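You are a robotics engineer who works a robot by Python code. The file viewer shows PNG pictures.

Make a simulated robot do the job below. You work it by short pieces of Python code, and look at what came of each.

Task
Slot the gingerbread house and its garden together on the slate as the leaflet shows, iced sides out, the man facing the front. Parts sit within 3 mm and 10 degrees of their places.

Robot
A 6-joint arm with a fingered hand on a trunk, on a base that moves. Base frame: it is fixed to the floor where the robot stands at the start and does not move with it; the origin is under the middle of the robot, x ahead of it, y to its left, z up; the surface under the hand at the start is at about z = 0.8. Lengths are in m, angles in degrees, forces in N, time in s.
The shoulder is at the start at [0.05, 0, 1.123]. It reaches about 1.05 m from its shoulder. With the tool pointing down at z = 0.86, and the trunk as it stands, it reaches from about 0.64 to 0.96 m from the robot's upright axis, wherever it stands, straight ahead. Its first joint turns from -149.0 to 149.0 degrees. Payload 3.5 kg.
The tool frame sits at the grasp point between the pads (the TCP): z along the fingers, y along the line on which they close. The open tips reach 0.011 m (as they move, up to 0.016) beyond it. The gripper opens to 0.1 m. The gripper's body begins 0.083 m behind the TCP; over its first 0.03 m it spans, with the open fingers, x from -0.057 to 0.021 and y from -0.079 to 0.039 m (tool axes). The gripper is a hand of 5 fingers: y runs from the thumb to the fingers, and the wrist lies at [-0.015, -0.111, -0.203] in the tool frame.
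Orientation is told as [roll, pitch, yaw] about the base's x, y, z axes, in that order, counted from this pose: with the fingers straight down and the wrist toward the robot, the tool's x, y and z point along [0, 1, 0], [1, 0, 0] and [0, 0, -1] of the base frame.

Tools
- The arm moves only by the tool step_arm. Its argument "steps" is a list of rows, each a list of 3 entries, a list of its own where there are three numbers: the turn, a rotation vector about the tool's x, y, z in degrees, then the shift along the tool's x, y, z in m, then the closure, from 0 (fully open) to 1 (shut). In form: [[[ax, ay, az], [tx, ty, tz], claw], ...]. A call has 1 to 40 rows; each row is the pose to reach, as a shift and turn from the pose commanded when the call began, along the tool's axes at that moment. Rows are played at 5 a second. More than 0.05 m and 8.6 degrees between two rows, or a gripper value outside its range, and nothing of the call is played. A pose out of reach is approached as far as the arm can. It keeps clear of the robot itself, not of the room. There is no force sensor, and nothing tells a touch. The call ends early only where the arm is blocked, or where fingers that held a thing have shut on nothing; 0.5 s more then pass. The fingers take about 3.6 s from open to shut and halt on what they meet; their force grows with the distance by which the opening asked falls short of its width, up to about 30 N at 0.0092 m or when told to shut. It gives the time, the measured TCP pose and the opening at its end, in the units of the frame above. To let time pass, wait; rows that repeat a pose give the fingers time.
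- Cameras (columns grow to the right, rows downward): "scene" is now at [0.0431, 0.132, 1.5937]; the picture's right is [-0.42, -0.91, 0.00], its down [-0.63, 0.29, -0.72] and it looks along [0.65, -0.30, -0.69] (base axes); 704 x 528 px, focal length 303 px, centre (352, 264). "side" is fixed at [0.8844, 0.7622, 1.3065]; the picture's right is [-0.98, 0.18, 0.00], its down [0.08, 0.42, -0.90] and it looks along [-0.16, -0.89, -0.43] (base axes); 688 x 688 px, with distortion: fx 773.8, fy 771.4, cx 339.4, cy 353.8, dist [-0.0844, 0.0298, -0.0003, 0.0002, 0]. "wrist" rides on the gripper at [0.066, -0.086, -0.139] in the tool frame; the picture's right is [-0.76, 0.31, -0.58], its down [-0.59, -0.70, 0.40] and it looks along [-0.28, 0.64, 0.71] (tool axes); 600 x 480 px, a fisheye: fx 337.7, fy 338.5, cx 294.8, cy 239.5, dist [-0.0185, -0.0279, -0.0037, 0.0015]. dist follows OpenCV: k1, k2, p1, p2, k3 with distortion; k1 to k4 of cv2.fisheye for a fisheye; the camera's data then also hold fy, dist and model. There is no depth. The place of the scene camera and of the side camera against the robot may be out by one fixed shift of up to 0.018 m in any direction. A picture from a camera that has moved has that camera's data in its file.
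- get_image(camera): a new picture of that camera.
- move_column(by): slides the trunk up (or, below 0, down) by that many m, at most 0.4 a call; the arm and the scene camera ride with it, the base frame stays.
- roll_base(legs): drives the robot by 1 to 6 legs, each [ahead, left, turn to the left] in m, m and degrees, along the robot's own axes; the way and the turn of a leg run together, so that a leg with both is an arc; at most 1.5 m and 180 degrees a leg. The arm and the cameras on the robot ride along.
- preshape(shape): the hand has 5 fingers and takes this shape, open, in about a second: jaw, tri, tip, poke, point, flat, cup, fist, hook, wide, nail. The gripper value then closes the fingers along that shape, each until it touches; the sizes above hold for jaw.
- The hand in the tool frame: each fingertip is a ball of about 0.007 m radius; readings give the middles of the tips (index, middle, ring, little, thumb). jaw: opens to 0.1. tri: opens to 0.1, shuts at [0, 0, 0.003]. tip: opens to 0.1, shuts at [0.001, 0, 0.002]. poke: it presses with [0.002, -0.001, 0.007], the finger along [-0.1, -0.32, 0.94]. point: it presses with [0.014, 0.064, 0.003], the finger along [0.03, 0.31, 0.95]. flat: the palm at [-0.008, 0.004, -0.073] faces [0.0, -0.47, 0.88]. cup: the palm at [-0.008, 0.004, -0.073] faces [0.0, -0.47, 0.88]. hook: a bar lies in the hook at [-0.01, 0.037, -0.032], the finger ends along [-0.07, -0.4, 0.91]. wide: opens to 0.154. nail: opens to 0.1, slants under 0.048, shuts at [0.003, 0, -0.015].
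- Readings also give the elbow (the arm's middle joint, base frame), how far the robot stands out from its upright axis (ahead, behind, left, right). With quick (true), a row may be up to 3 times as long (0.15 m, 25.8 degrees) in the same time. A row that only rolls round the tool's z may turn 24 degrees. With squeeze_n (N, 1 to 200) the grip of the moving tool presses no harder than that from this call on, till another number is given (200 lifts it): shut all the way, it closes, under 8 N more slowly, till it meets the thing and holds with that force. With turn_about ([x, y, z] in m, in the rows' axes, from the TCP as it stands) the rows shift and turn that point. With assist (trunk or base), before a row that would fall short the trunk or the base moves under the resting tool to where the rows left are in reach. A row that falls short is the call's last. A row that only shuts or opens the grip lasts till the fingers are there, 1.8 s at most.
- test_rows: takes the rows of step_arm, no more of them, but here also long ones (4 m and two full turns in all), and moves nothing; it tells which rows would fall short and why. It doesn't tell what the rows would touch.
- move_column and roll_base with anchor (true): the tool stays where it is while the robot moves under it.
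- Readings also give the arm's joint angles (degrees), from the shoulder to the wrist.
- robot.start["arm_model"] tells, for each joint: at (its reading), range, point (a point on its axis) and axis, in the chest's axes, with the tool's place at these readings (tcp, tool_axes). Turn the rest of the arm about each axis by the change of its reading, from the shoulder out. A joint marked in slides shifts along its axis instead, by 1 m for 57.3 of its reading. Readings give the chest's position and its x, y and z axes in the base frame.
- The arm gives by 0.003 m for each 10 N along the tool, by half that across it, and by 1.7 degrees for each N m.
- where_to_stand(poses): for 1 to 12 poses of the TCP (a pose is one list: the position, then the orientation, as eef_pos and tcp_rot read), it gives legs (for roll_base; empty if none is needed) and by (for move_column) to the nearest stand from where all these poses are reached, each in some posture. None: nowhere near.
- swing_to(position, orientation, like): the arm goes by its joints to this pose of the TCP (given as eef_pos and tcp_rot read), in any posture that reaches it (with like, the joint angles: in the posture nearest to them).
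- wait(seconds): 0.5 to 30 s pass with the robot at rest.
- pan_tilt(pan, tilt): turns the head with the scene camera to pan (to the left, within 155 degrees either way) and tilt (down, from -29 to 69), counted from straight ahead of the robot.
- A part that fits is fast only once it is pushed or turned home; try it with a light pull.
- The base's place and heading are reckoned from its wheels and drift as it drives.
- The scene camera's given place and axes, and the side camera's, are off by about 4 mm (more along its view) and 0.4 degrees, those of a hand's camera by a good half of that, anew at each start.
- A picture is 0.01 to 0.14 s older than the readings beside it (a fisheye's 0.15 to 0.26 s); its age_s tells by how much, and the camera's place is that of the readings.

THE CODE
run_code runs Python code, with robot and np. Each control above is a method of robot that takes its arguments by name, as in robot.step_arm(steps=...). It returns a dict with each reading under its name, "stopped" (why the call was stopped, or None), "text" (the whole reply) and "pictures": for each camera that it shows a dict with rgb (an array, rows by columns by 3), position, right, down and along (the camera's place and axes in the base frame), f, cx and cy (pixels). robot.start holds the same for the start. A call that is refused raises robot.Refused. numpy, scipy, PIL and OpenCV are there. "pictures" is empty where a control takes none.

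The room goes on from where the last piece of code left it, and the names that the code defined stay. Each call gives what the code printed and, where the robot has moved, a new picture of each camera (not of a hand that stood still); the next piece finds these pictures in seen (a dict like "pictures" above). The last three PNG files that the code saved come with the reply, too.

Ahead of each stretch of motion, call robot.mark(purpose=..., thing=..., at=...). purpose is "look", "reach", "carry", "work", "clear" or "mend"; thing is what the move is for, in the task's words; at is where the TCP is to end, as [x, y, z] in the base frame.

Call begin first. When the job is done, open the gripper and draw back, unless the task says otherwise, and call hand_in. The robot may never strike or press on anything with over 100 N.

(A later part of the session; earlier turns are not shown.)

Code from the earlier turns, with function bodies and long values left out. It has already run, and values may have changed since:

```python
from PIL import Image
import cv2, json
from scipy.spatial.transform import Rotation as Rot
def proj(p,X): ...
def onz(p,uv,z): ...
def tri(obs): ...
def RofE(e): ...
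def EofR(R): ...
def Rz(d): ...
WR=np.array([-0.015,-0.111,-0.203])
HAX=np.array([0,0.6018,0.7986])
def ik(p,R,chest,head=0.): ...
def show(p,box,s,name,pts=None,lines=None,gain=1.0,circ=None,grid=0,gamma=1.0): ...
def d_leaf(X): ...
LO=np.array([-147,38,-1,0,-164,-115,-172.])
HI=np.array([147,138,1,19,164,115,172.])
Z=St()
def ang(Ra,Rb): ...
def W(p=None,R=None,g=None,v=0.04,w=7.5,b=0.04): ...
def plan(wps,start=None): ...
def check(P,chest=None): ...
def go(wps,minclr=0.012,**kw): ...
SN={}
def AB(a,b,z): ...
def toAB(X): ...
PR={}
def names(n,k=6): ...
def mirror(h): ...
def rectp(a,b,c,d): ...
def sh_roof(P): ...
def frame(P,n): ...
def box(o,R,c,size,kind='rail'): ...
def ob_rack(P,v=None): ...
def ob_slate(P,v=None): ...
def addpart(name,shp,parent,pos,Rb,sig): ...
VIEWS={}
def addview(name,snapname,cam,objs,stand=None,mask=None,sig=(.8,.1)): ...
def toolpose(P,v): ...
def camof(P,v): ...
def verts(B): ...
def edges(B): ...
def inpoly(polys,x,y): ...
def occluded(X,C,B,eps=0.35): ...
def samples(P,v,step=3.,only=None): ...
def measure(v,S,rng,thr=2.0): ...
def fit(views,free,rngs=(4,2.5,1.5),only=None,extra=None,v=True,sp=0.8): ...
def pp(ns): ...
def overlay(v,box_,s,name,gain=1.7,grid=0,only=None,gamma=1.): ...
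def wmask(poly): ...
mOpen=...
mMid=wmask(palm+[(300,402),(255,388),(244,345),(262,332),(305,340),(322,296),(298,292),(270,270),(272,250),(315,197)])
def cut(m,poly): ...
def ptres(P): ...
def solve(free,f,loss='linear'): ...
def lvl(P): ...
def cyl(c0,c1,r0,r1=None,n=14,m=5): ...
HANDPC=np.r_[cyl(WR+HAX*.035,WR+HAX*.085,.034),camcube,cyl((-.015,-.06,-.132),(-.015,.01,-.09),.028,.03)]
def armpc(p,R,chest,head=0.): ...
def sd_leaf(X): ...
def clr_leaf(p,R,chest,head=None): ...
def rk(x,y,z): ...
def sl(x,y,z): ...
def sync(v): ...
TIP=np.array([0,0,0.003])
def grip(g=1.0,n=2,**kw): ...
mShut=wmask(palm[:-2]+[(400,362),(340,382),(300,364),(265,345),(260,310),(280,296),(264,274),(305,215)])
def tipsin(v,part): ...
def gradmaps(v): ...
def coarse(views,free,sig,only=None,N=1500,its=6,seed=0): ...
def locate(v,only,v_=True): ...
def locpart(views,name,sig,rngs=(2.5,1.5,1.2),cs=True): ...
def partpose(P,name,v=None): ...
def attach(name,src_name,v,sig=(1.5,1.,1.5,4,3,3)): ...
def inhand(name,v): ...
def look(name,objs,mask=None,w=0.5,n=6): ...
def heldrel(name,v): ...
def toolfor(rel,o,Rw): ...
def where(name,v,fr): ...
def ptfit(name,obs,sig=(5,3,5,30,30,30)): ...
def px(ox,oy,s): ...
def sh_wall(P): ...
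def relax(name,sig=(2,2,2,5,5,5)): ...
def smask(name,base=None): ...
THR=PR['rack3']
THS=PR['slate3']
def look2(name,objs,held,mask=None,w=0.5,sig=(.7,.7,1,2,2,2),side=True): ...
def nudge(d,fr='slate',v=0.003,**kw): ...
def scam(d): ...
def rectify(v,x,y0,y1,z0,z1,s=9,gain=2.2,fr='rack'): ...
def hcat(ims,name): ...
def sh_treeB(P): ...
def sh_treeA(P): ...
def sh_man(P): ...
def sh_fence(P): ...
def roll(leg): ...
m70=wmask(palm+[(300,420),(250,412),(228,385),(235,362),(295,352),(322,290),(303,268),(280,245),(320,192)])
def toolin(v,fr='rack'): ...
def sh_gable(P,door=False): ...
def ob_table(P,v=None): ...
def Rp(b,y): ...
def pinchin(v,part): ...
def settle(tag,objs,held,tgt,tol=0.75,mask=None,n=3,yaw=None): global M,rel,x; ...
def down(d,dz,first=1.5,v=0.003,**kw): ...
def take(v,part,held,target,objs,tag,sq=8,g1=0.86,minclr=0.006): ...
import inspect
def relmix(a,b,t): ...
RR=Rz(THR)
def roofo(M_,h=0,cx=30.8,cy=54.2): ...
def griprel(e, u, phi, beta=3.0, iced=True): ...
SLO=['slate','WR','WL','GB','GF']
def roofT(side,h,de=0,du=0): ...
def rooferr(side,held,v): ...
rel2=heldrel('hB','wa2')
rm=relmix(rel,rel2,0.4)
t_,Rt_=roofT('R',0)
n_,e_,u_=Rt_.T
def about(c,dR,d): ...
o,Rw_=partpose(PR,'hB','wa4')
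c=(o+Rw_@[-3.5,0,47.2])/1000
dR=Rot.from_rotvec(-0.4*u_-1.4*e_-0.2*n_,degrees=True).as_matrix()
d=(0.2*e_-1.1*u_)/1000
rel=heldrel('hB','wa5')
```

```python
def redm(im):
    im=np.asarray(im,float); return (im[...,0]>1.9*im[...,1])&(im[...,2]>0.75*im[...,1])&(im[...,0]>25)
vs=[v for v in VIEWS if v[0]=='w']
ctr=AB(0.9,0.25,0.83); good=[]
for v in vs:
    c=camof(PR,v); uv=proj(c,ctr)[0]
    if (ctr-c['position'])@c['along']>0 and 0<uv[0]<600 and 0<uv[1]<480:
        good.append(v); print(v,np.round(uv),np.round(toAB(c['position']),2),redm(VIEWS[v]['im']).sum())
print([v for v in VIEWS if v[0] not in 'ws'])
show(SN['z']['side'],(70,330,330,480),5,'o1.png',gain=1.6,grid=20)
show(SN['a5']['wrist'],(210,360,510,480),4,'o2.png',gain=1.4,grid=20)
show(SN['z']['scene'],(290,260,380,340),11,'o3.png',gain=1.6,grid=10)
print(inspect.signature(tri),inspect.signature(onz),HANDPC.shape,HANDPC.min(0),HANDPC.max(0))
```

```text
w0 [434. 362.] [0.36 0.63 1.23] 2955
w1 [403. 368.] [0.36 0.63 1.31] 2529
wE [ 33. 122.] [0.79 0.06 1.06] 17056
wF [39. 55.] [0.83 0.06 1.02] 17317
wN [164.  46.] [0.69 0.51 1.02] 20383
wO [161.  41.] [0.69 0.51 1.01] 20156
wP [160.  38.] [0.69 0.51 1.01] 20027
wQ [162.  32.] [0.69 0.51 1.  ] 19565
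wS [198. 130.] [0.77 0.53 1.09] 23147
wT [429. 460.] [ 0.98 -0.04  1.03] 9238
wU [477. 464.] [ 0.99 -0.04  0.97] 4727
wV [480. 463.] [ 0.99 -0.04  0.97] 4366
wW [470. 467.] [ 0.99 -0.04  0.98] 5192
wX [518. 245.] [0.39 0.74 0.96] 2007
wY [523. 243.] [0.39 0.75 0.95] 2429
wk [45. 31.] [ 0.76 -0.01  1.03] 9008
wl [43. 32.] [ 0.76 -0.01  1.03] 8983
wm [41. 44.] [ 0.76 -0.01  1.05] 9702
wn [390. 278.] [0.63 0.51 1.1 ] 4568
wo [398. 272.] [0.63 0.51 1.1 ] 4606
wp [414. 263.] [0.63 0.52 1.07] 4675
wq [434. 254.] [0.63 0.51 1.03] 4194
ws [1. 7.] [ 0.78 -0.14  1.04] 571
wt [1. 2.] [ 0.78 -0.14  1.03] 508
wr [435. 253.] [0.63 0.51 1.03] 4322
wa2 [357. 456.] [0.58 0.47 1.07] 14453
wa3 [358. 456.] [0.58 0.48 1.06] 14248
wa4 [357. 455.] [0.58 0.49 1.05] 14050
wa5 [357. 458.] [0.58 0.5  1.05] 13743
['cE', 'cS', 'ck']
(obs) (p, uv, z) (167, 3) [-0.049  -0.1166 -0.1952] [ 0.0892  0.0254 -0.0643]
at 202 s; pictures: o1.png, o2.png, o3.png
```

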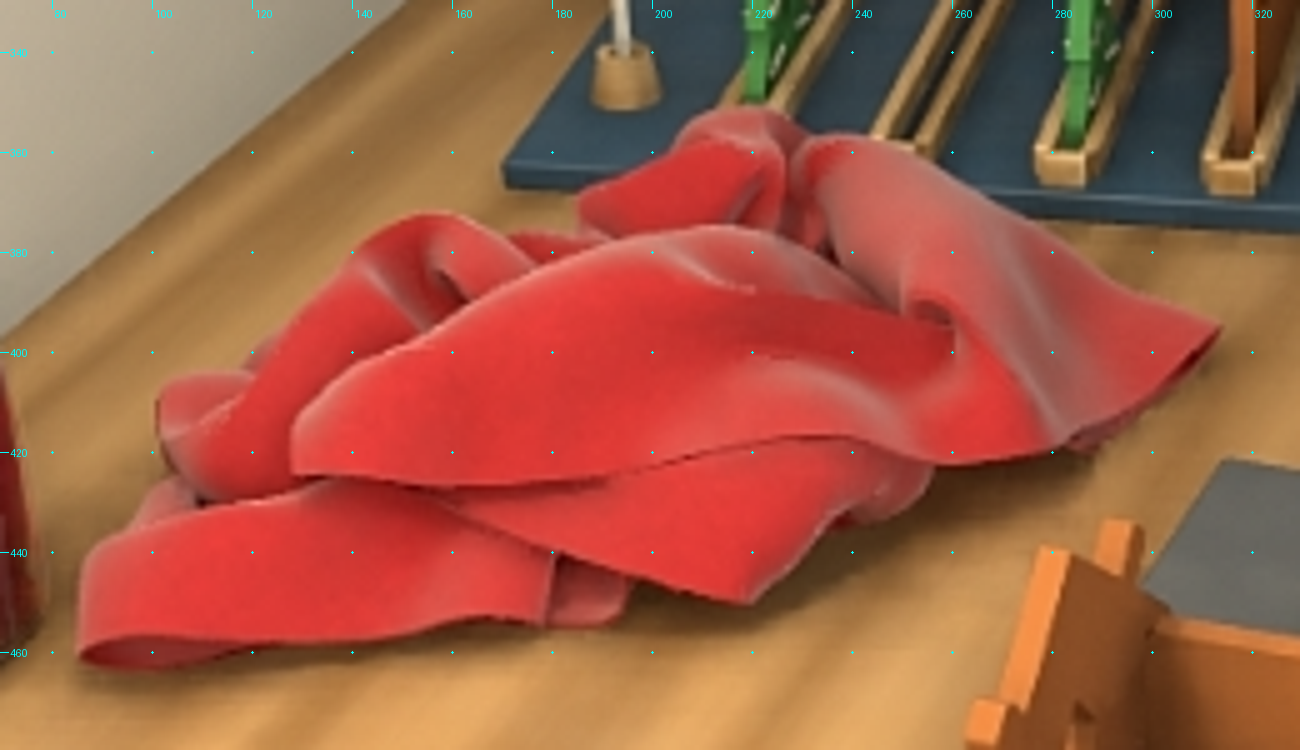

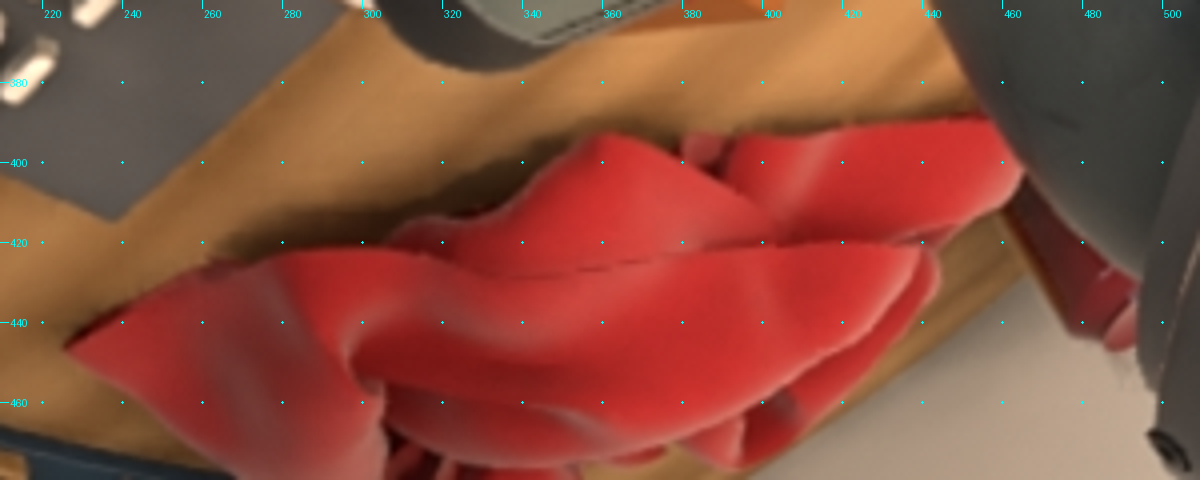

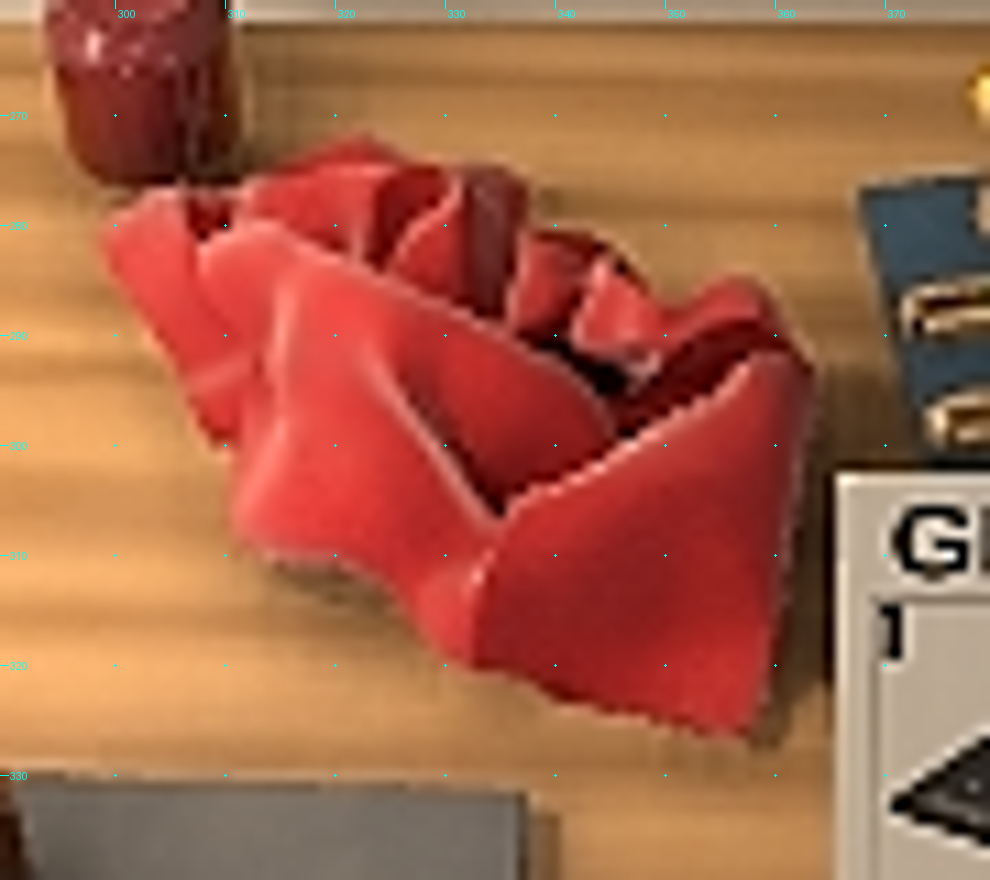

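```python
addview('cz','z','scene',['slate'],None,None)
cs,cc,cw=camof(PR,'sz'),camof(PR,'cz'),camof(PR,'wa5')
for obs in ([(cs,(256,389)),(cc,(334.5,306.5)),(cw,(303,457))],[(cs,(237,357)),(cc,(358,291.5))],[(cs,(313,395)),(cc,(357.5,326)),(cw,(226,446))],[(cs,(205,378)),(cc,(322,289)),(cw,(360,469))],[(cs,(220,351.5)),(cc,(357,285))]):
    r=tri(obs); print(r, toAB(r[0] if isinstance(r,tuple) else r))
# visual hull
A_,B_,Z_=np.meshgrid(np.arange(0.74,1.06,0.005),np.arange(0.10,0.40,0.005),np.arange(0.802,0.90,0.002),indexing='ij')
X=np.c_[A_.ravel(),B_.ravel(),Z_.ravel()]@Rz(-25).T
keep=np.ones(len(X),bool)
ims=[]
for v in ['sz','cz','wE','wF','wN','wQ','wS','wa2','wa5','wn','wT','wk','wX']:
    c=camof(PR,v); im=np.asarray(VIEWS[v]['im'],float); m=(im[...,0]>1.15*im[...,1])&((im[...,1]-im[...,2])<0.22*(im[...,0]-im[...,1])+2)|(im.max(-1)<28)
    if v[0]=='w': m|=~(np.asarray(mShut)>0)|~(np.asarray(mOpen)>0)|~(np.asarray(m70)>0)
    m=cv2.dilate(cv2.morphologyEx(m.astype(np.uint8),cv2.MORPH_CLOSE,np.ones((7,7))),np.ones((3,3)))>0
    uv=np.round(proj(c,X)).astype(int); ins=(uv[:,0]>=0)&(uv[:,0]<m.shape[1])&(uv[:,1]>=0)&(uv[:,1]<m.shape[0])
    k=np.ones(len(X),bool); k[ins]=m[uv[ins,1],uv[ins,0]]
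    if v in ('sz','cz','wE','wF','wN','wQ','wS','wa2','wa5','wk'): keep&=k
    print(v,keep.sum())
K=keep.reshape(A_.shape); Hc=np.where(K.any(2),(K*Z_).max(2),0.8)
print('b:',np.round(B_[0,::4,0],2))
for i in range(0,Hc.shape[0],3): print(round(A_[i,0,0],3),np.round((Hc[i,::4]-0.8)*1000).astype(int))
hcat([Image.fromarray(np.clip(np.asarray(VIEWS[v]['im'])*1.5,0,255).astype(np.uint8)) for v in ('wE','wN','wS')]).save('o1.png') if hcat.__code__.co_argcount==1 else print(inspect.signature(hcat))
```

```text
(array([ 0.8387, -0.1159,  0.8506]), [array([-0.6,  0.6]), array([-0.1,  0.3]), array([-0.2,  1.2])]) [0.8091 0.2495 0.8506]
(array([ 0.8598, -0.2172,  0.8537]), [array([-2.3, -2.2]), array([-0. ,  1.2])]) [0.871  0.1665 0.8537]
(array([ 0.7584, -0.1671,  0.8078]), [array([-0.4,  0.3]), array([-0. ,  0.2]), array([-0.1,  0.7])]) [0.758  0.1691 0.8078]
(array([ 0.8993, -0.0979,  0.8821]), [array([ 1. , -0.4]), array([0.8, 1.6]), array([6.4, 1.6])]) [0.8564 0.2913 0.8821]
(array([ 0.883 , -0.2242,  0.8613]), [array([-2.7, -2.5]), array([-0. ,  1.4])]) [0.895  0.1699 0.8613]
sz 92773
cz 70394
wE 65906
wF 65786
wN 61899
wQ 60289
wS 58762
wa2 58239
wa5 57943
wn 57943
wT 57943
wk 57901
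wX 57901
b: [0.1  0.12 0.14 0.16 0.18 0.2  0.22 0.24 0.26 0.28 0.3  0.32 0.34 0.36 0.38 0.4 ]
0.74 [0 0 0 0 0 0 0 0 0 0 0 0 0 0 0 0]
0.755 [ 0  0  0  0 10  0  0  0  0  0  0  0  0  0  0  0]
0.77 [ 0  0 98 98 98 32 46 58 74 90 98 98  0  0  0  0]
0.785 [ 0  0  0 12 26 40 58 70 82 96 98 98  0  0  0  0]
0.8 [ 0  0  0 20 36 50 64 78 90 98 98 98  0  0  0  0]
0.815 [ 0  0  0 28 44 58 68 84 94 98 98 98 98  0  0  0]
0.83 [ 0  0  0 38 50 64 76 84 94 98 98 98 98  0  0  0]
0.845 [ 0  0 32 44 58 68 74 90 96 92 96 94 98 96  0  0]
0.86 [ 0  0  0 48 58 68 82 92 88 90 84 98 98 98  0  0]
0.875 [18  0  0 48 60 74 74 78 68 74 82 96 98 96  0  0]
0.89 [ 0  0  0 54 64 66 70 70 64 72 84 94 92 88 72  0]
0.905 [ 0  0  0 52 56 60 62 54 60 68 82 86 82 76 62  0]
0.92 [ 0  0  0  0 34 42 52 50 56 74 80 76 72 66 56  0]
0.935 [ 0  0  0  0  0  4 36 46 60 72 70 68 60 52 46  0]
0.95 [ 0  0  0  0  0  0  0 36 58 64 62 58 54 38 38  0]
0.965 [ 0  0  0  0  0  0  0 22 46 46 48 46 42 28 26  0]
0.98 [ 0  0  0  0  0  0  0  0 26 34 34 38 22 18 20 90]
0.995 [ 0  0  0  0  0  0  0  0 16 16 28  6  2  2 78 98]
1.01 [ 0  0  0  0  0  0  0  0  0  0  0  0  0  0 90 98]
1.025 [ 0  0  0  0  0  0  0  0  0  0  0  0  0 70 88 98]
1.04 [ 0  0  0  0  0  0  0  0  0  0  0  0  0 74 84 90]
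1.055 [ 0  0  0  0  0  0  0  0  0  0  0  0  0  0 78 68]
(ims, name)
at 202 s; pictures: none, as the robot has not moved
```

```python
def vw(v):
    c=dict(camof(PR,v)); c['rgb']=VIEWS[v]['im']; return c
pts=np.array([AB(0.8564,0.2913,0.8821),AB(0.8091,0.2495,0.8506),AB(0.871,0.1665,0.8537)])
hcat([show(vw('wE'),(0,0,200,260),3.5,None,gain=1.6,grid=20,pts=pts),show(vw('wN'),(40,0,320,180),3.5,None,gain=1.4,grid=20,pts=pts)],'o1.png')
hcat([show(vw('wS'),(70,30,320,260),3.5,None,gain=1.4,grid=20,pts=pts),show(vw('wX'),(460,180,600,320),5,None,gain=1.4,grid=20,pts=pts)],'o2.png')
hcat([show(vw('w0'),(380,310,490,410),7,None,gain=1.4,grid=20,pts=pts),show(vw('wT'),(340,380,540,480),4,None,gain=1.6,grid=20,pts=pts)],'o3.png')
```

```text
at 202 s; pictures: o1.png, o2.png, o3.png
```

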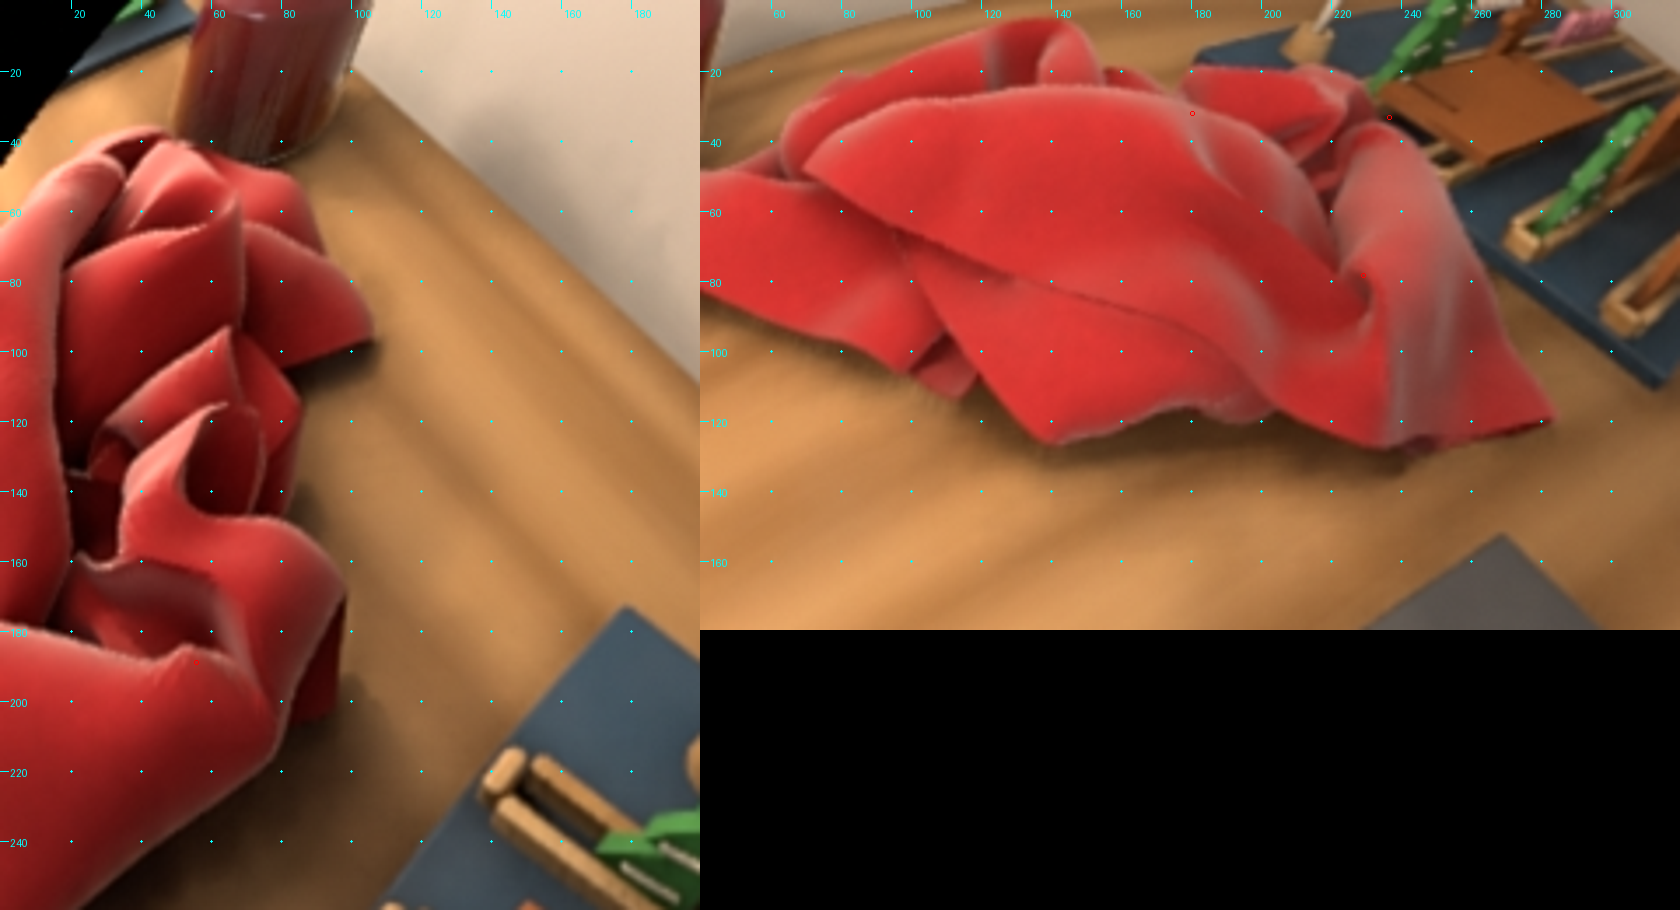

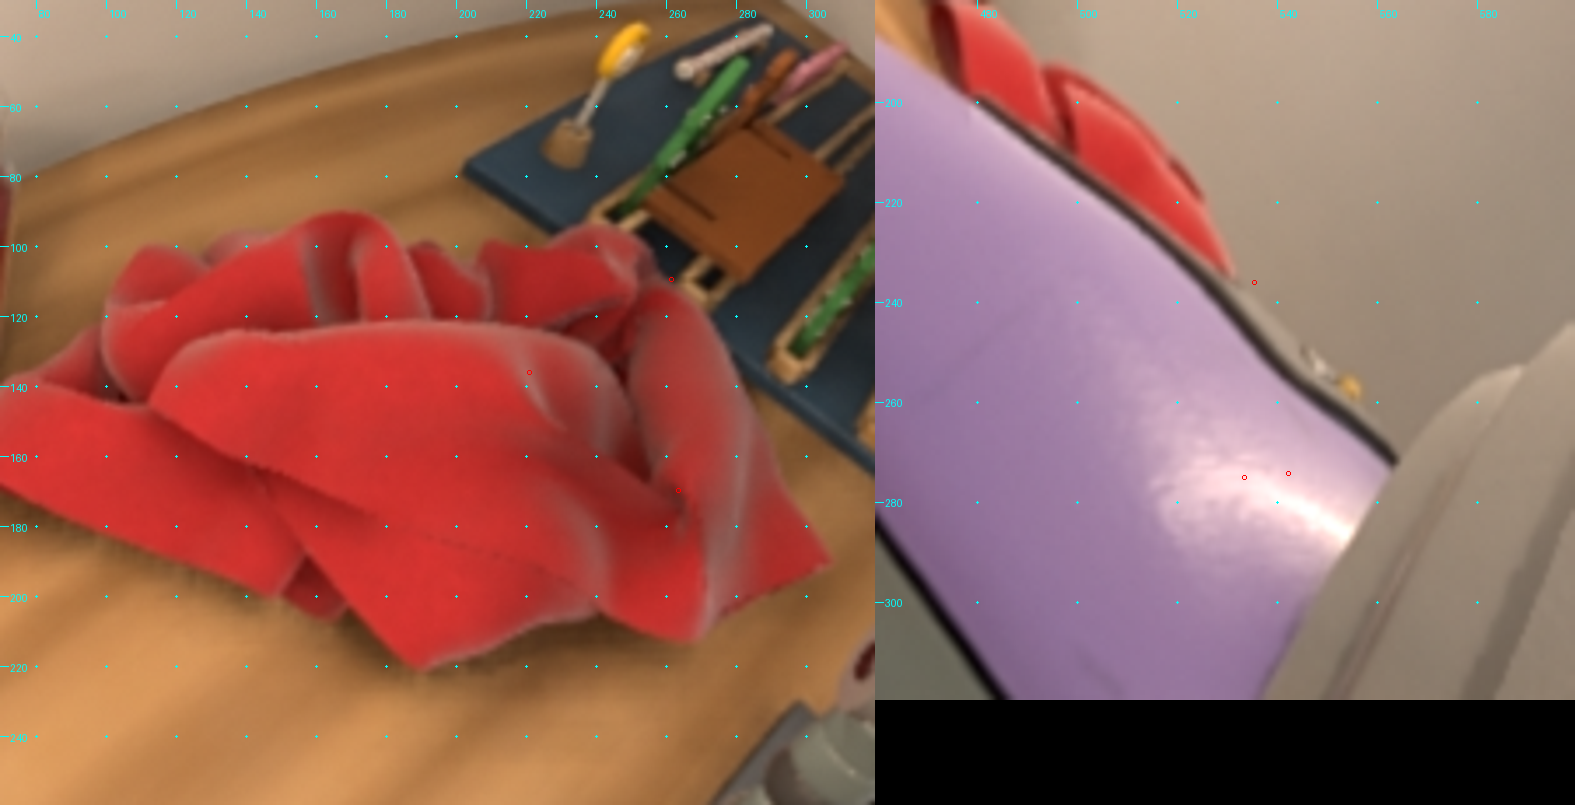

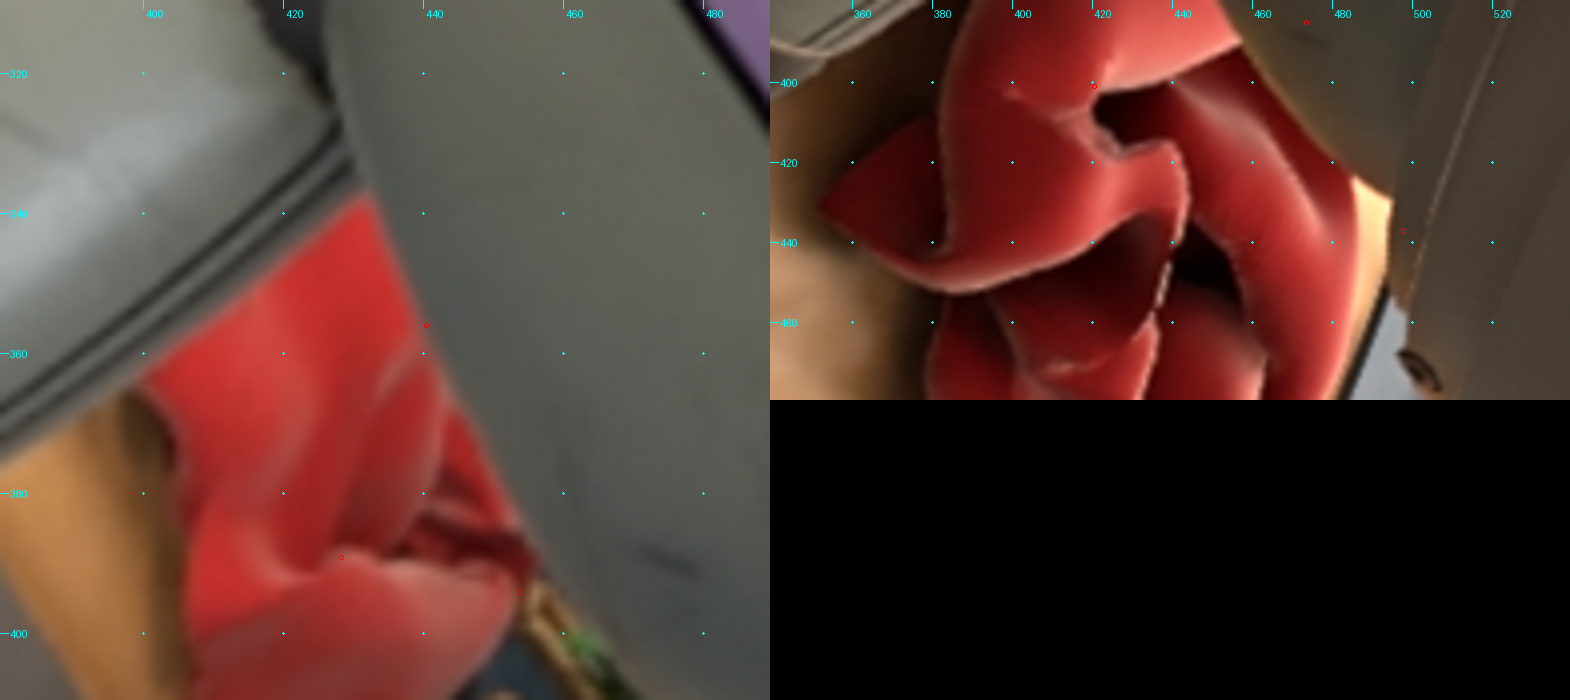

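```python
def clothz(a,b):
    return 0.80+np.maximum(0.078*np.exp(-((a-0.87)/0.13)**2-((b-0.29)/0.12)**2),0.063*np.exp(-((a-0.885)/0.09)**2-((b-0.18)/0.05)**2))
def clr_cloth(p,R,ch):
    X=armpc(p,R,ch,0.)@Rz(-25); d=X[:,2]-clothz(X[:,0],X[:,1]); i=d.argmin(); return d[i],X[i]
print(toAB(Z.chest))
for phi in (66,68,70):
  rl=griprel(66.3,66,phi,3.0); p,R=toolfor(rl,rk(-94.5,84.7,0),RR); p2,R2=toolfor(rl,*roofT('L',0)); p3,_=toolfor(rl,*roofT('L',35)); p4=p2-R2[:,2]*0.03
  print(phi,'wrist',toAB(p+R@WR),toAB(p2+R2@WR),EofR(R),EofR(R2))
  for a,b in ((0.169,0.061),(0.169,0.25),(0.169,0.20),(0.10,0.12),(0.08,0.12),(0.07,0.13),(0.07,0.11),(0.065,0.15)):
    ch=AB(a,b,1.21); print('  ',a,b,np.round(ik(p,R,ch),1),round(clr_leaf(p,R,ch),3),np.round(clr_cloth(p,R,ch)[0],3),'|',np.round(ik(p2,R2,ch),1),np.round(ik(p3,R2,ch),1)[3],np.round(ik(p4,R2,ch),1)[3])
```

```text
[0.1686 0.0613 1.2093]
66 wrist [0.8516 0.2702 0.9469] [0.3874 0.4812 1.0224] [ 66.0292   1.2197 166.1025] [  69.3643   51.0399 -112.2154]
   0.169 0.061 [   8.4   68.4    0.    13.5  -50.2 -119.4 -153.4] 0.005 0.014 | [ -41.6   66.7    0.    -0.3  -55.   -64.8 -130.3] 0.3 -1.4
   0.169 0.25 [  24.9   67.5    0.    12.   -59.9 -106.4 -162.1] 0.075 0.013 | [ -25.8   55.5    0.    -8.5  -64.5  -47.2 -127.2] -8.4 -9.8
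   0.169 0.2 [  20.4   67.6    0.    12.1  -57.5 -110.  -159.9] 0.056 0.013 | [ -31.5   59.1    0.    -6.5  -60.6  -53.1 -128.4] -6.3 -7.8
   0.1 0.12 [  14.5   69.9    0.    16.3  -54.8 -115.8 -158.6] 0.03 0.013 | [ -29.7   65.9    0.    -1.2  -56.7  -55.3 -136.6] -0.8 -2.6
   0.08 0.12 [  14.8   70.4    0.    17.4  -55.2 -115.9 -159.2] 0.031 0.013 | [ -27.5   66.4    0.    -0.6  -56.4  -53.9 -138.5] -0.2 -2.0
   0.07 0.13 [  15.7   70.6    0.    17.8  -55.8 -115.3 -159.9] 0.035 0.013 | [ -25.7   66.4    0.    -0.7  -56.5  -52.5 -139.6] -0.3 -2.1
   0.07 0.11 [  14.2   70.6    0.    18.   -54.9 -116.5 -159.1] 0.028 0.013 | [ -27.3   67.1    0.     0.2  -56.   -54.1 -139.3] 0.6 -1.3
   0.065 0.15 [  17.2   70.6    0.    17.9  -56.7 -114.1 -160.9] 0.042 0.013 | [ -23.4   65.8    0.    -1.3  -56.9  -50.4 -140.4] -0.9 -2.8
68 wrist [0.8513 0.2726 0.9399] [0.3852 0.4866 1.0179] [ 68.0273   1.1234 166.1434] [  71.405    50.9414 -112.1596]
   0.169 0.061 [   8.2   67.9    0.    13.7  -51.6 -120.  -152.5] 0.006 0.007 | [ -42.2   66.4    0.     0.1  -56.2  -66.3 -128.1] 0.6 -1.0
   0.169 0.25 [  24.7   67.     0.    12.1  -61.3 -106.8 -160.9] 0.076 0.006 | [ -26.8   55.2    0.    -8.2  -65.8  -49.2 -124.3] -8.1 -9.5
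   0.169 0.2 [  20.2   67.1    0.    12.3  -58.8 -110.4 -158.7] 0.058 0.006 | [ -32.4   58.8    0.    -6.2  -61.9  -55.  -125.8] -6.0 -7.5
   0.1 0.12 [  14.3   69.4    0.    16.5  -56.2 -116.3 -157.7] 0.031 0.006 | [ -30.4   65.5    0.    -0.9  -58.3  -56.8 -133.9] -0.5 -2.3
   0.08 0.12 [  14.6   69.9    0.    17.5  -56.6 -116.3 -158.3] 0.033 0.006 | [ -28.2   66.1    0.    -0.3  -58.1  -55.4 -135.8] 0.1 -1.7
   0.07 0.13 [  15.5   70.1    0.    18.   -57.2 -115.7 -159. ] 0.036 0.006 | [ -26.3   66.     0.    -0.4  -58.3  -53.9 -136.8] -0.0 -1.8
   0.07 0.11 [  14.    70.2    0.    18.2  -56.4 -117.  -158.2] 0.03 0.006 | [ -27.9   66.8    0.     0.4  -57.7  -55.5 -136.6] 0.9 -1.0
   0.065 0.15 [  17.1   70.1    0.    18.1  -58.1 -114.5 -159.9] 0.043 0.006 | [ -24.1   65.4    0.    -1.   -58.8  -51.8 -137.4] -0.7 -2.5
70 wrist [0.8509 0.2747 0.9328] [0.3832 0.4921 1.0134] [ 70.0252   1.0256 166.1808] [  73.4411   50.8416 -112.1095]
   0.169 0.061 [   8.    67.4    0.    13.8  -52.9 -120.6 -151.6] 0.006 -0.0 | [ -42.7   66.1    0.     0.4  -57.3  -67.9 -126. ] 0.9 -0.7
   0.169 0.25 [  24.5   66.5    0.    12.3  -62.7 -107.3 -159.6] 0.078 -0.001 | [ -27.8   54.8    0.    -7.9  -66.9  -51.2 -121.6] -7.8 -9.2
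   0.169 0.2 [  20.    66.5    0.    12.4  -60.2 -110.9 -157.6] 0.059 -0.001 | [ -33.2   58.5    0.    -5.9  -63.   -56.8 -123.3] -5.7 -7.1
   0.1 0.12 [  14.1   68.9    0.    16.6  -57.6 -116.8 -156.7] 0.032 -0.001 | [ -31.    65.2    0.    -0.6  -59.7  -58.3 -131.4] -0.2 -1.9
   0.08 0.12 [  14.4   69.4    0.    17.7  -58.  -116.8 -157.4] 0.033 -0.001 | [ -28.8   65.7    0.    -0.   -59.6  -56.9 -133.1] 0.4 -1.4
   0.07 0.13 [  15.3   69.6    0.    18.1  -58.6 -116.2 -158.1] 0.037 -0.001 | [ -27.    65.6    0.    -0.1  -59.9  -55.4 -134.1] 0.2 -1.5
   0.07 0.11 [  13.8   69.7    0.    18.3  -57.8 -117.5 -157.3] 0.031 -0.001 | [ -28.6   66.4    0.     0.7  -59.3  -57.  -134. ] 1.1 -0.6
   0.065 0.15 [  16.9   69.6    0.    18.2  -59.6 -115.  -159. ] 0.044 -0.001 | [ -24.8   65.     0.    -0.8  -60.5  -53.3 -134.6] -0.4 -2.2
at 202 s; pictures: none, as the robot has not moved
```

```python
print({k:v for k,v in Z.last.items() if k not in ('pictures','text')})
def okq(q,m=0): return bool((q>=LO+np.array([0,1,0,.3,0,1,1])*m).all() and (q<=HI-np.array([0,1,0,.3,0,1,1])*m).all())
picks={'ridge':(102,-70,11),'treeA':(-44.7,135,26),'treeA2':(-44.7,135,50),'treeB':(54.8,125,50),'lolly':(101,140,62),'fence':(54.4,-105,22),'man':(55,20,40)}
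for b in (0.03,0.0,-0.03,-0.05):
    ch=AB(0.169,b,1.21); print('stand b',b)
    for n,x_ in picks.items():
        out=[]
        for yaw in (0,180):
            f=[]
            for be in range(-10,50):
                R=RofE([0,be,THR+yaw]); p=rk(*x_)-R@TIP
                if okq(ik(p,R,ch),1) and clr_leaf(p,R,ch,0.)>0.007: f.append(be)
            out.append((f[0],f[-1]) if f else None)
        print('  ',n,out)
    for n,x_,yaws in (('ridge',(30,55,108),(90,-90)),('treeA',(60,-90,26),(0,180)),('treeA2',(60,-90,50),(0,180)),('treeB',(60,-90,50),(90,-90)),('lolly',(-85,-115,62),(0,180,-90)),('fence',(-95,75,22),(0,180)),('man',(-40,-65,40),(180,))):
        out=[]
        for yaw in yaws:
            f=[]
            for be in range(-10,50):
                R=RofE([0,be,THS+yaw]); p=sl(*x_)-R@TIP
                if okq(ik(p,R,ch),1) and clr_leaf(p,R,ch,0.)>0.007: f.append(be)
            out.append((yaw,(f[0],f[-1]) if f else None))
        print('   place',n,out)
```

```text
{'stopped': None, 'clock': 201.6, 'eef_pos': [0.773, 0.1121, 0.8986], 'tcp_rot': [-3.5, 55.0, 58.6], 'finger_gap': 0.0041, 'shape': 'tri', 'fingertips': [[0.0087, 0.0063, 0.0016], [-0.0101, 0.0071, 0.002], [-0.0235, -0.0189, -0.0547], [-0.0315, -0.017, -0.0623], [0.0001, -0.0096, 0.003]], 'joint angles': [-19.9, 80.8, 0.0, 9.5, -13.4, -93.0, -40.8], 'elbow': [0.7358, 0.1637, 1.1216], 'trunk travel left (down, up)': [-0.705, 0.005], 'robot x, y, heading': [0.178, -0.0174, -0.0], 'stands out': [0.701, 0.334, 0.31, 0.31], 'chest position': [0.1787, -0.0157, 1.2093], 'chest axes': [[1.0, -0.0042, -0.0003], [0.0042, 1.0, -0.0012], [0.0004, 0.0012, 1.0]], 'head pan, tilt': [-24.9, 44.0]}
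stand b 0.03
   ridge [(14, 20), (34, 41)]
   treeA [(30, 49), None]
   treeA2 [(13, 49), None]
   treeB [(3, 47), None]
   lolly [(-4, 36), None]
   fence [(14, 29), (25, 42)]
   man [(7, 41), (14, 49)]
   place ridge [(90, (-10, 49)), (-90, (-3, 49))]
   place treeA [(0, (12, 49)), (180, (-6, 49))]
   place treeA2 [(0, (15, 49)), (180, (-4, 48))]
   place treeB [(90, (3, 49)), (-90, (-10, 49))]
   place lolly [(0, None), (180, (-9, 7)), (-90, (-10, -3))]
   place fence [(0, (-7, 49)), (180, (-10, 49))]
   place man [(180, (-10, 28))]
stand b 0.0
   ridge [(15, 22), (32, 42)]
   treeA [(30, 49), None]
   treeA2 [(13, 49), None]
   treeB [(3, 47), None]
   lolly [(-4, 36), None]
   fence [(14, 31), (23, 42)]
   man [(6, 42), (13, 49)]
   place ridge [(90, (-10, 49)), (-90, (-2, 49))]
   place treeA [(0, (6, 49)), (180, (-7, 49))]
   place treeA2 [(0, (9, 49)), (180, (-5, 49))]
   place treeB [(90, (4, 49)), (-90, (-10, 49))]
   place lolly [(0, None), (180, (-10, 11)), (-90, (-10, 4))]
   place fence [(0, (-10, 49)), (180, (-10, 49))]
   place man [(180, (-10, 35))]
stand b -0.03
   ridge [(14, 24), (31, 42)]
   treeA [(32, 49), None]
   treeA2 [(13, 49), None]
   treeB [(4, 46), None]
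   lolly [(-4, 35), None]
   fence [(14, 33), (21, 42)]
   man [(6, 42), (13, 49)]
   place ridge [(90, (-10, 49)), (-90, (-1, 49))]
   place treeA [(0, (-3, 49)), (180, (-8, 49))]
   place treeA2 [(0, (1, 49)), (180, (-5, 49))]
   place treeB [(90, (5, 49)), (-90, (-10, 49))]
   place lolly [(0, (46, 49)), (180, (-10, 17)), (-90, (-10, 11))]
   place fence [(0, (-10, 49)), (180, (-10, 49))]
   place man [(180, (-10, 44))]
stand b -0.05
   ridge [(14, 24), (30, 42)]
   treeA [(32, 49), None]
   treeA2 [(13, 49), None]
   treeB [(4, 46), None]
   lolly [(-4, 35), None]
   fence [(14, 34), (21, 43)]
   man [(6, 42), (36, 49)]
   place ridge [(90, (-10, 49)), (-90, (0, 49))]
   place treeA [(0, (-10, 49)), (180, (-8, 49))]
   place treeA2 [(0, (-6, 49)), (180, (-6, 49))]
   place treeB [(90, (5, 49)), (-90, (-10, 49))]
   place lolly [(0, (42, 49)), (180, (-10, 21)), (-90, (-9, 15))]
   place fence [(0, (-10, 49)), (180, (-10, 49))]
   place man [(180, (-10, 49))]
at 202 s; pictures: none, as the robot has not moved
```

```python
pe=Z.p+u_*0.04+[0,0,0.05]
robot.mark(purpose='clear',thing='roof plate',at=pe.tolist())
grip(0.82,1)
look('a6',SLO+['hB'],mask=mMid,w=0.5)
o,Rw_=partpose(PR,'hB','wa5'); so,sR=frame(PR,'slate')
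addpart('RR','roof','slate',tuple(sR.T@(o-so)),sR.T@Rw_,(1.5,1.5,1.5,2,2,2))
SLO=['slate','WR','WL','GB','GF','RR']
addview('wa6','a6','wrist',SLO,None,mMid); addview('sa6','a6','side',SLO,None,smask('a6'))
for k in ('WR','WL','GB','GF'): relax(k,[.7,.7,.3,.5,1.,.5])
locpart(['wa6'],'RR',(.7,1,1,1,.5,.5))
fit(['wa6','sa6'],names('va6_')+sum([names(k+'_') for k in SLO[1:]],[]),rngs=(2,1.5,1.2))
for k in SLO[1:]: where(k,'wa6','slate')
rooferr('R','RR','wa6'); tipsin('wa6','RR'); toolin('wa6','slate')
```

```text
t 203.4 stopped None pos [0.772, 0.1105, 0.8955] [-3.5, 54.8, 58.6] gap 0.0194 q [-19.9, 80.6, 0.0, 9.4, -13.3, -92.8, -40.8] chest [0.1788, -0.0159, 1.2107] err mm [ 0.3 -2.  -3. ] deg [ 0.23 -0.12 -0.16]
[[0.0085, 0.0165, 0.0038], [-0.0088, 0.0157, 0.004], [-0.0245, -0.017, -0.0416], [-0.0337, -0.0162, -0.0512], [0.0002, -0.0179, 0.0026]]
gap 0.0195 [[0.0085, 0.0165, 0.0038], [-0.0088, 0.0157, 0.004], [0.0002, -0.0179, 0.0026]]
coarse 0.79 -> 0.81 [-0.5  0.5  0.6]
wa6 slate 612/649 0.18
va6_0=-0.54(0.16)  va6_1=0.56(0.19)  va6_2=0.83(0.21)  va6_3=0.01(0.08)  va6_4=0.03(0.09)  va6_5=0.04(0.04)
coarse 0.74 -> 0.77 [ 0.2  0.2 -0.2  0.5 -0.1  0. ]
wa6 RR 121/127 0.19
RR_0=30.81(0.26)  RR_1=-14.24(0.58)  RR_2=46.90(0.86)  RR_3=0.25(0.19)  RR_4=-0.00(0.27)  RR_5=-0.05(0.14)
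wa6 slate 613/650 0.19|WR 8/9 0.09|WL 91/100 0.31|GF 183/199 0.21|RR 121/129 0.21
sa6 slate 494/494 0.16|WR 66/68 0.41|WL 169/172 0.30|GB 58/61 0.18|GF 119/124 0.15|RR 72/72 0.14
WR in slate [29.6  16.66  0.51] yaw,pitch,roll [-89.6    0.05  -0.54]
WL in slate [30.18 92.46  0.93] yaw,pitch,roll [90.1   0.04  0.23]
GB in slate [84.39 53.95  0.2 ] yaw,pitch,roll [-0.15 -0.14  0.27]
GF in slate [-23.79  53.68   0.21] yaw,pitch,roll [179.74  -0.25  -0.12]
RR in slate [ 30.76 -14.17  47.5 ] yaw,pitch,roll [-89.96 -49.83   0.05]
holes underside (n,e,u): e- [0.51 0.18 1.46] e+ [0.83 0.18 1.19] rot about n,e,u [-0.15  0.07 -0.17]
tips in part frame (idx,mid,thumb) [[-18.7, -6.9, 56.9], [-17.1, 10.3, 56.8], [15.8, -0.1, 61.2]]
tip mid in slate [31.5 32.4 84.2] E [-3.6 54.9 85.6] tips [[23.8, 41.4, 69.9], [41.0, 40.3, 71.1], [53.8, 58.3, 124.0], [64.0, 64.8, 128.8], [30.5, 22.5, 99.1]]
at 204 s; pictures: scene, wrist, side
```

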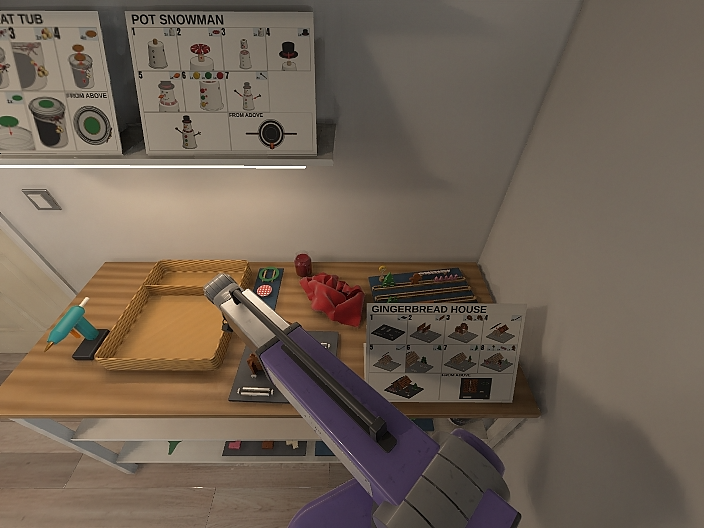

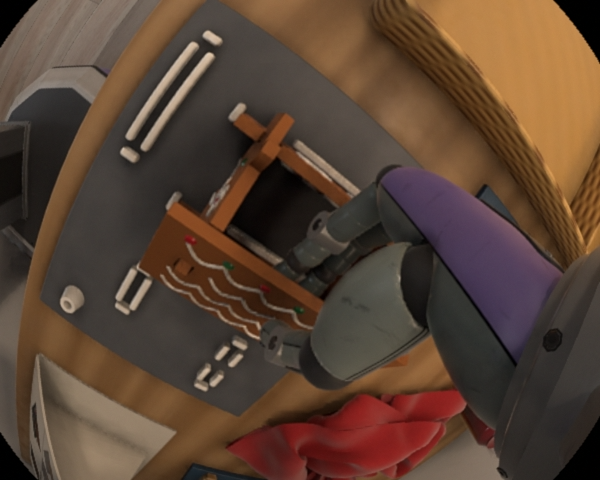

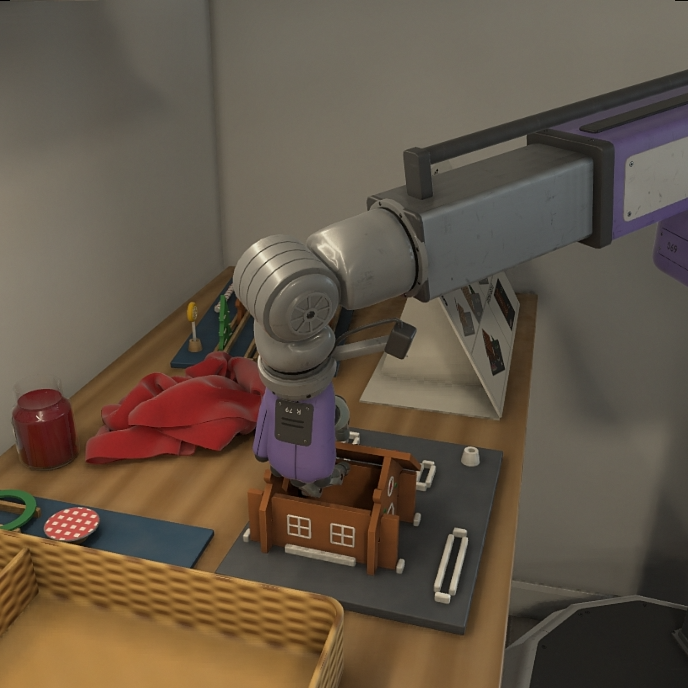

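```python
sync('wa6')
rlA=griprel(66.3,66,66,3.0); pg,Rg=toolfor(rlA,rk(-94.5,84.7,0),RR)
def rmix(A,B,t): return A@Rot.from_rotvec(Rot.from_matrix(A.T@B).as_rotvec()*t).as_matrix()
print(ang(Z.R,Rg),toAB(pg))
Rm=rmix(Z.R,Rg,0.6); pm=AB(0.74,0.25,0.98)
wps=[W(Z.p+u_*0.046+n_*0.003,v=0.01,b=0.008),W(Z.p+u_*0.046+[0,0,0.065],g=0.72,v=0.02,b=0.025),W(pm,Rm)]
P=plan(wps); check(P)
so,sR=frame(PR,'slate')
for p,R,g in P[::2]: print(np.round(toAB(p),3),np.round(EofR(R)),np.round(ik(p,R,Z.chest)),round(clr_leaf(p,R,Z.chest),3),np.round(sR.T@(p*1000-so)),np.round(sR.T@((p+R@[-.043,.03,-.05])*1000-so)))
chP=AB(0.165,0.19,1.21)
print(ik(pm,Rm,chP))
pp_=pg-Rg[:,2]*0.012
w2=[W(pg-Rg[:,2]*0.04+[0,0,0.012],Rg,b=0.02),W(pp_,Rg,v=0.008)]
P=plan(w2,(pm,Rm,0.72)); check(P,chP)
for p,R,g in P: print(np.round(toAB(p),3),np.round(EofR(R)),np.round(ik(p,R,chP)),round(clr_leaf(p,R,chP),3),np.round(clr_cloth(p,R,chP)[0],3))
```

```text
sync [-0.12 -1.   -1.98] [ 0.09 -0.07  0.01]
98.87887037623277 [0.781  0.0611 0.8758]
rows 18 ok False qmin [ -21.9   80.6    0.     9.5  -22.2 -125.1 -107.1] qmax [ -3.7  88.6   0.   12.8 -10.8 -92.9 -39.6] leaf clr 0.118 at 17
[0.652 0.428 0.898] [-4. 55. 59.] [-20.  81.   0.  10. -13. -93. -41.] 0.221 [32. 36. 87.] [76. 93. 93.]
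[0.652 0.439 0.908] [-4. 55. 59.] [-21.  82.   0.  10. -13. -94. -40.] 0.227 [31. 47. 97.] [ 76. 104. 103.]
[0.653 0.453 0.921] [-4. 55. 59.] [-21.  83.   0.  10. -13. -95. -40.] 0.235 [ 31.  61. 111.] [ 76. 118. 116.]
[0.653 0.461 0.949] [-4. 55. 59.] [-22.  85.   0.  11. -13. -98. -40.] 0.243 [ 31.  69. 139.] [ 76. 126. 144.]
[0.658 0.451 0.988] [ 1. 56. 64.] [ -21.   89.    0.   11.  -12. -103.  -44.] 0.245 [ 37.  58. 178.] [ 79. 117. 181.]
[0.679 0.399 0.988] [22. 55. 90.] [ -15.   88.    0.   11.  -11. -109.  -60.] 0.211 [ 59.   7. 177.] [ 93.  71. 170.]
[0.7   0.347 0.985] [ 40.  50. 113.] [ -11.   86.    0.   12.  -12. -115.  -76.] 0.177 [ 82. -44. 174.] [104.  23. 158.]
[0.722 0.295 0.982] [ 52.  42. 130.] [  -7.   84.    0.   12.  -16. -121.  -92.] 0.145 [105. -95. 172.] [113. -27. 149.]
[0.738 0.255 0.98 ] [ 58.  34. 140.] [  -4.   83.    0.   13.  -21. -125. -105.] 0.121 [ 123. -134.  170.] [119. -66. 144.]
[   6.507    81.8988    0.       10.0869  -29.3319 -120.2818 -117.6741]
rows 12 ok False qmin [   6.9   68.1    0.    10.2  -56.6 -120.3 -159.5] qmax [  18.6   81.4    0.    12.2  -30.2 -111.6 -119.4] leaf clr 0.06 at 11
[0.741 0.244 0.977] [ 59.  32. 142.] [   7.   81.    0.   10.  -30. -120. -119.] 0.157 0.147
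[0.745 0.227 0.968] [ 61.  28. 145.] [   8.   80.    0.   10.  -33. -120. -124.] 0.146 0.134
[0.751 0.199 0.955] [ 63.  23. 150.] [  10.   78.    0.   11.  -38. -120. -132.] 0.13 0.116
[0.758 0.17  0.94 ] [ 65.  17. 155.] [  12.   76.    0.   11.  -43. -119. -141.] 0.115 0.102
[0.764 0.141 0.926] [ 66.  11. 160.] [  13.   73.    0.   11.  -48. -118. -148.] 0.099 0.082
[0.77  0.115 0.913] [ 66.   5. 163.] [  15.   71.    0.   11.  -53. -116. -155.] 0.086 0.066
[0.773 0.098 0.903] [ 66.   2. 165.] [  16.   70.    0.   12.  -55. -114. -159.] 0.077 0.045
[0.775 0.088 0.896] [ 66.   1. 166.] [  17.   69.    0.   12.  -56. -113. -159.] 0.071 0.034
[0.777 0.082 0.89 ] [ 66.   1. 166.] [  18.   69.    0.   12.  -56. -113. -159.] 0.067 0.028
[0.778 0.077 0.885] [ 66.   1. 166.] [  18.   68.    0.   12.  -56. -112. -159.] 0.063 0.022
[0.779 0.073 0.882] [ 66.   1. 166.] [  18.   68.    0.   12.  -57. -112. -159.] 0.06 0.019
[0.779 0.072 0.881] [ 66.   1. 166.] [  19.   68.    0.   12.  -57. -112. -159.] 0.06 0.018
at 204 s; pictures: none, as the robot has not moved
```

```python
def fk(q,chest,head=0.):
    q1,q2,_,q4,q5,q6,q7=q; el=np.radians(q2-90); az=-np.radians(q1)
    f=np.array([np.cos(el)*np.cos(az),np.cos(el)*np.sin(az),np.sin(el)]); w=f*(0.48+q4/57.3)
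    a2=np.cross(f,[0,0,1.]); a2/=np.linalg.norm(a2)
    a6=Rot.from_rotvec(f*q5,degrees=True).apply(a2); h=Rot.from_rotvec(a6*q6,degrees=True).apply(f)
    xx=-Rot.from_rotvec(h*q7,degrees=True).apply(a6)
    R=np.c_[xx,h,np.cross(xx,h)]@np.c_[[1,0,0],HAX/np.linalg.norm(HAX),np.cross([1,0,0],HAX/np.linalg.norm(HAX))].T
    H=Rz(head); return chest+H@(w+np.array([0.0492,-0.0017,0.0003])-R@WR),H@R
q=ik(Z.p,Z.R,Z.chest); p_,R_=fk(q,Z.chest); print(p_-Z.p,ang(R_,Z.R))
chP=AB(0.165,0.21,1.21)
pa=Z.p+u_*0.046+[0,0,0.06]; qa=ik(pa,Z.R,chP)
pb=pg-Rg[:,2]*0.035+[0,0,0.012]; qb=ik(pb,Rg,chP)
print(qa,qb)
for t in np.linspace(0,1,11):
    p,R=fk(qa*(1-t)+qb*t,chP); print(round(t,1),np.round(toAB(p),3),np.round(EofR(R)),np.round(ik(p,R,Z.chest)),round(clr_leaf(p,R,Z.chest),3),round(clr_leaf(p,R,chP),3),np.round(clr_cloth(p,R,chP)[0],3),round(d_leaf(np.array([p+R@[0,.03,0],p+R@[0,.05,-.04]])).min(),3))
```

```text
[-0.  0. -0.] 0.001064321556096709
[-11.2829  88.342    0.       4.9525 -15.2032 -98.2519 -50.9051] [  18.5014   69.6345    0.       11.5499  -57.0689 -112.5523 -160.6818]
0.0 [0.653 0.462 0.986] [-4. 55. 59.] [ -22.   89.    0.   10.  -13. -101.  -41.] 0.252 0.3 0.228 0.328
0.1 [0.678 0.423 0.978] [ 4. 60. 72.] [ -19.   87.    0.   11.  -17. -103.  -51.] 0.232 0.28 0.212 0.292
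0.2 [0.7   0.385 0.972] [18. 64. 91.] [ -17.   85.    0.   11.  -20. -106.  -62.] 0.211 0.26 0.192 0.258
0.3 [0.72  0.346 0.965] [ 36.  63. 113.] [ -14.   84.    0.   11.  -24. -108.  -74.] 0.189 0.238 0.171 0.228
0.4 [0.737 0.308 0.958] [ 51.  59. 133.] [ -11.   82.    0.   12.  -27. -110.  -85.] 0.167 0.216 0.147 0.201
0.5 [0.751 0.27  0.951] [ 61.  52. 146.] [  -8.   80.    0.   12.  -31. -113.  -96.] 0.144 0.194 0.122 0.179
0.6 [0.762 0.234 0.943] [ 66.  43. 154.] [  -6.   78.    0.   12.  -34. -115. -107.] 0.121 0.171 0.099 0.164
0.7 [0.77  0.197 0.934] [ 69.  33. 160.] [  -3.   76.    0.   12.  -38. -117. -119.] 0.097 0.148 0.083 0.147
0.8 [0.775 0.162 0.924] [ 69.  23. 163.] [   0.   74.    0.   13.  -42. -119. -130.] 0.074 0.126 0.077 0.133
0.9 [0.776 0.127 0.914] [ 68.  12. 165.] [   3.   72.    0.   13.  -45. -121. -142.] 0.05 0.103 0.067 0.129
1.0 [0.775 0.092 0.902] [ 66.   1. 166.] [   6.   70.    0.   13.  -49. -123. -153.] 0.027 0.081 0.041 0.129
at 204 s; pictures: none, as the robot has not moved
```

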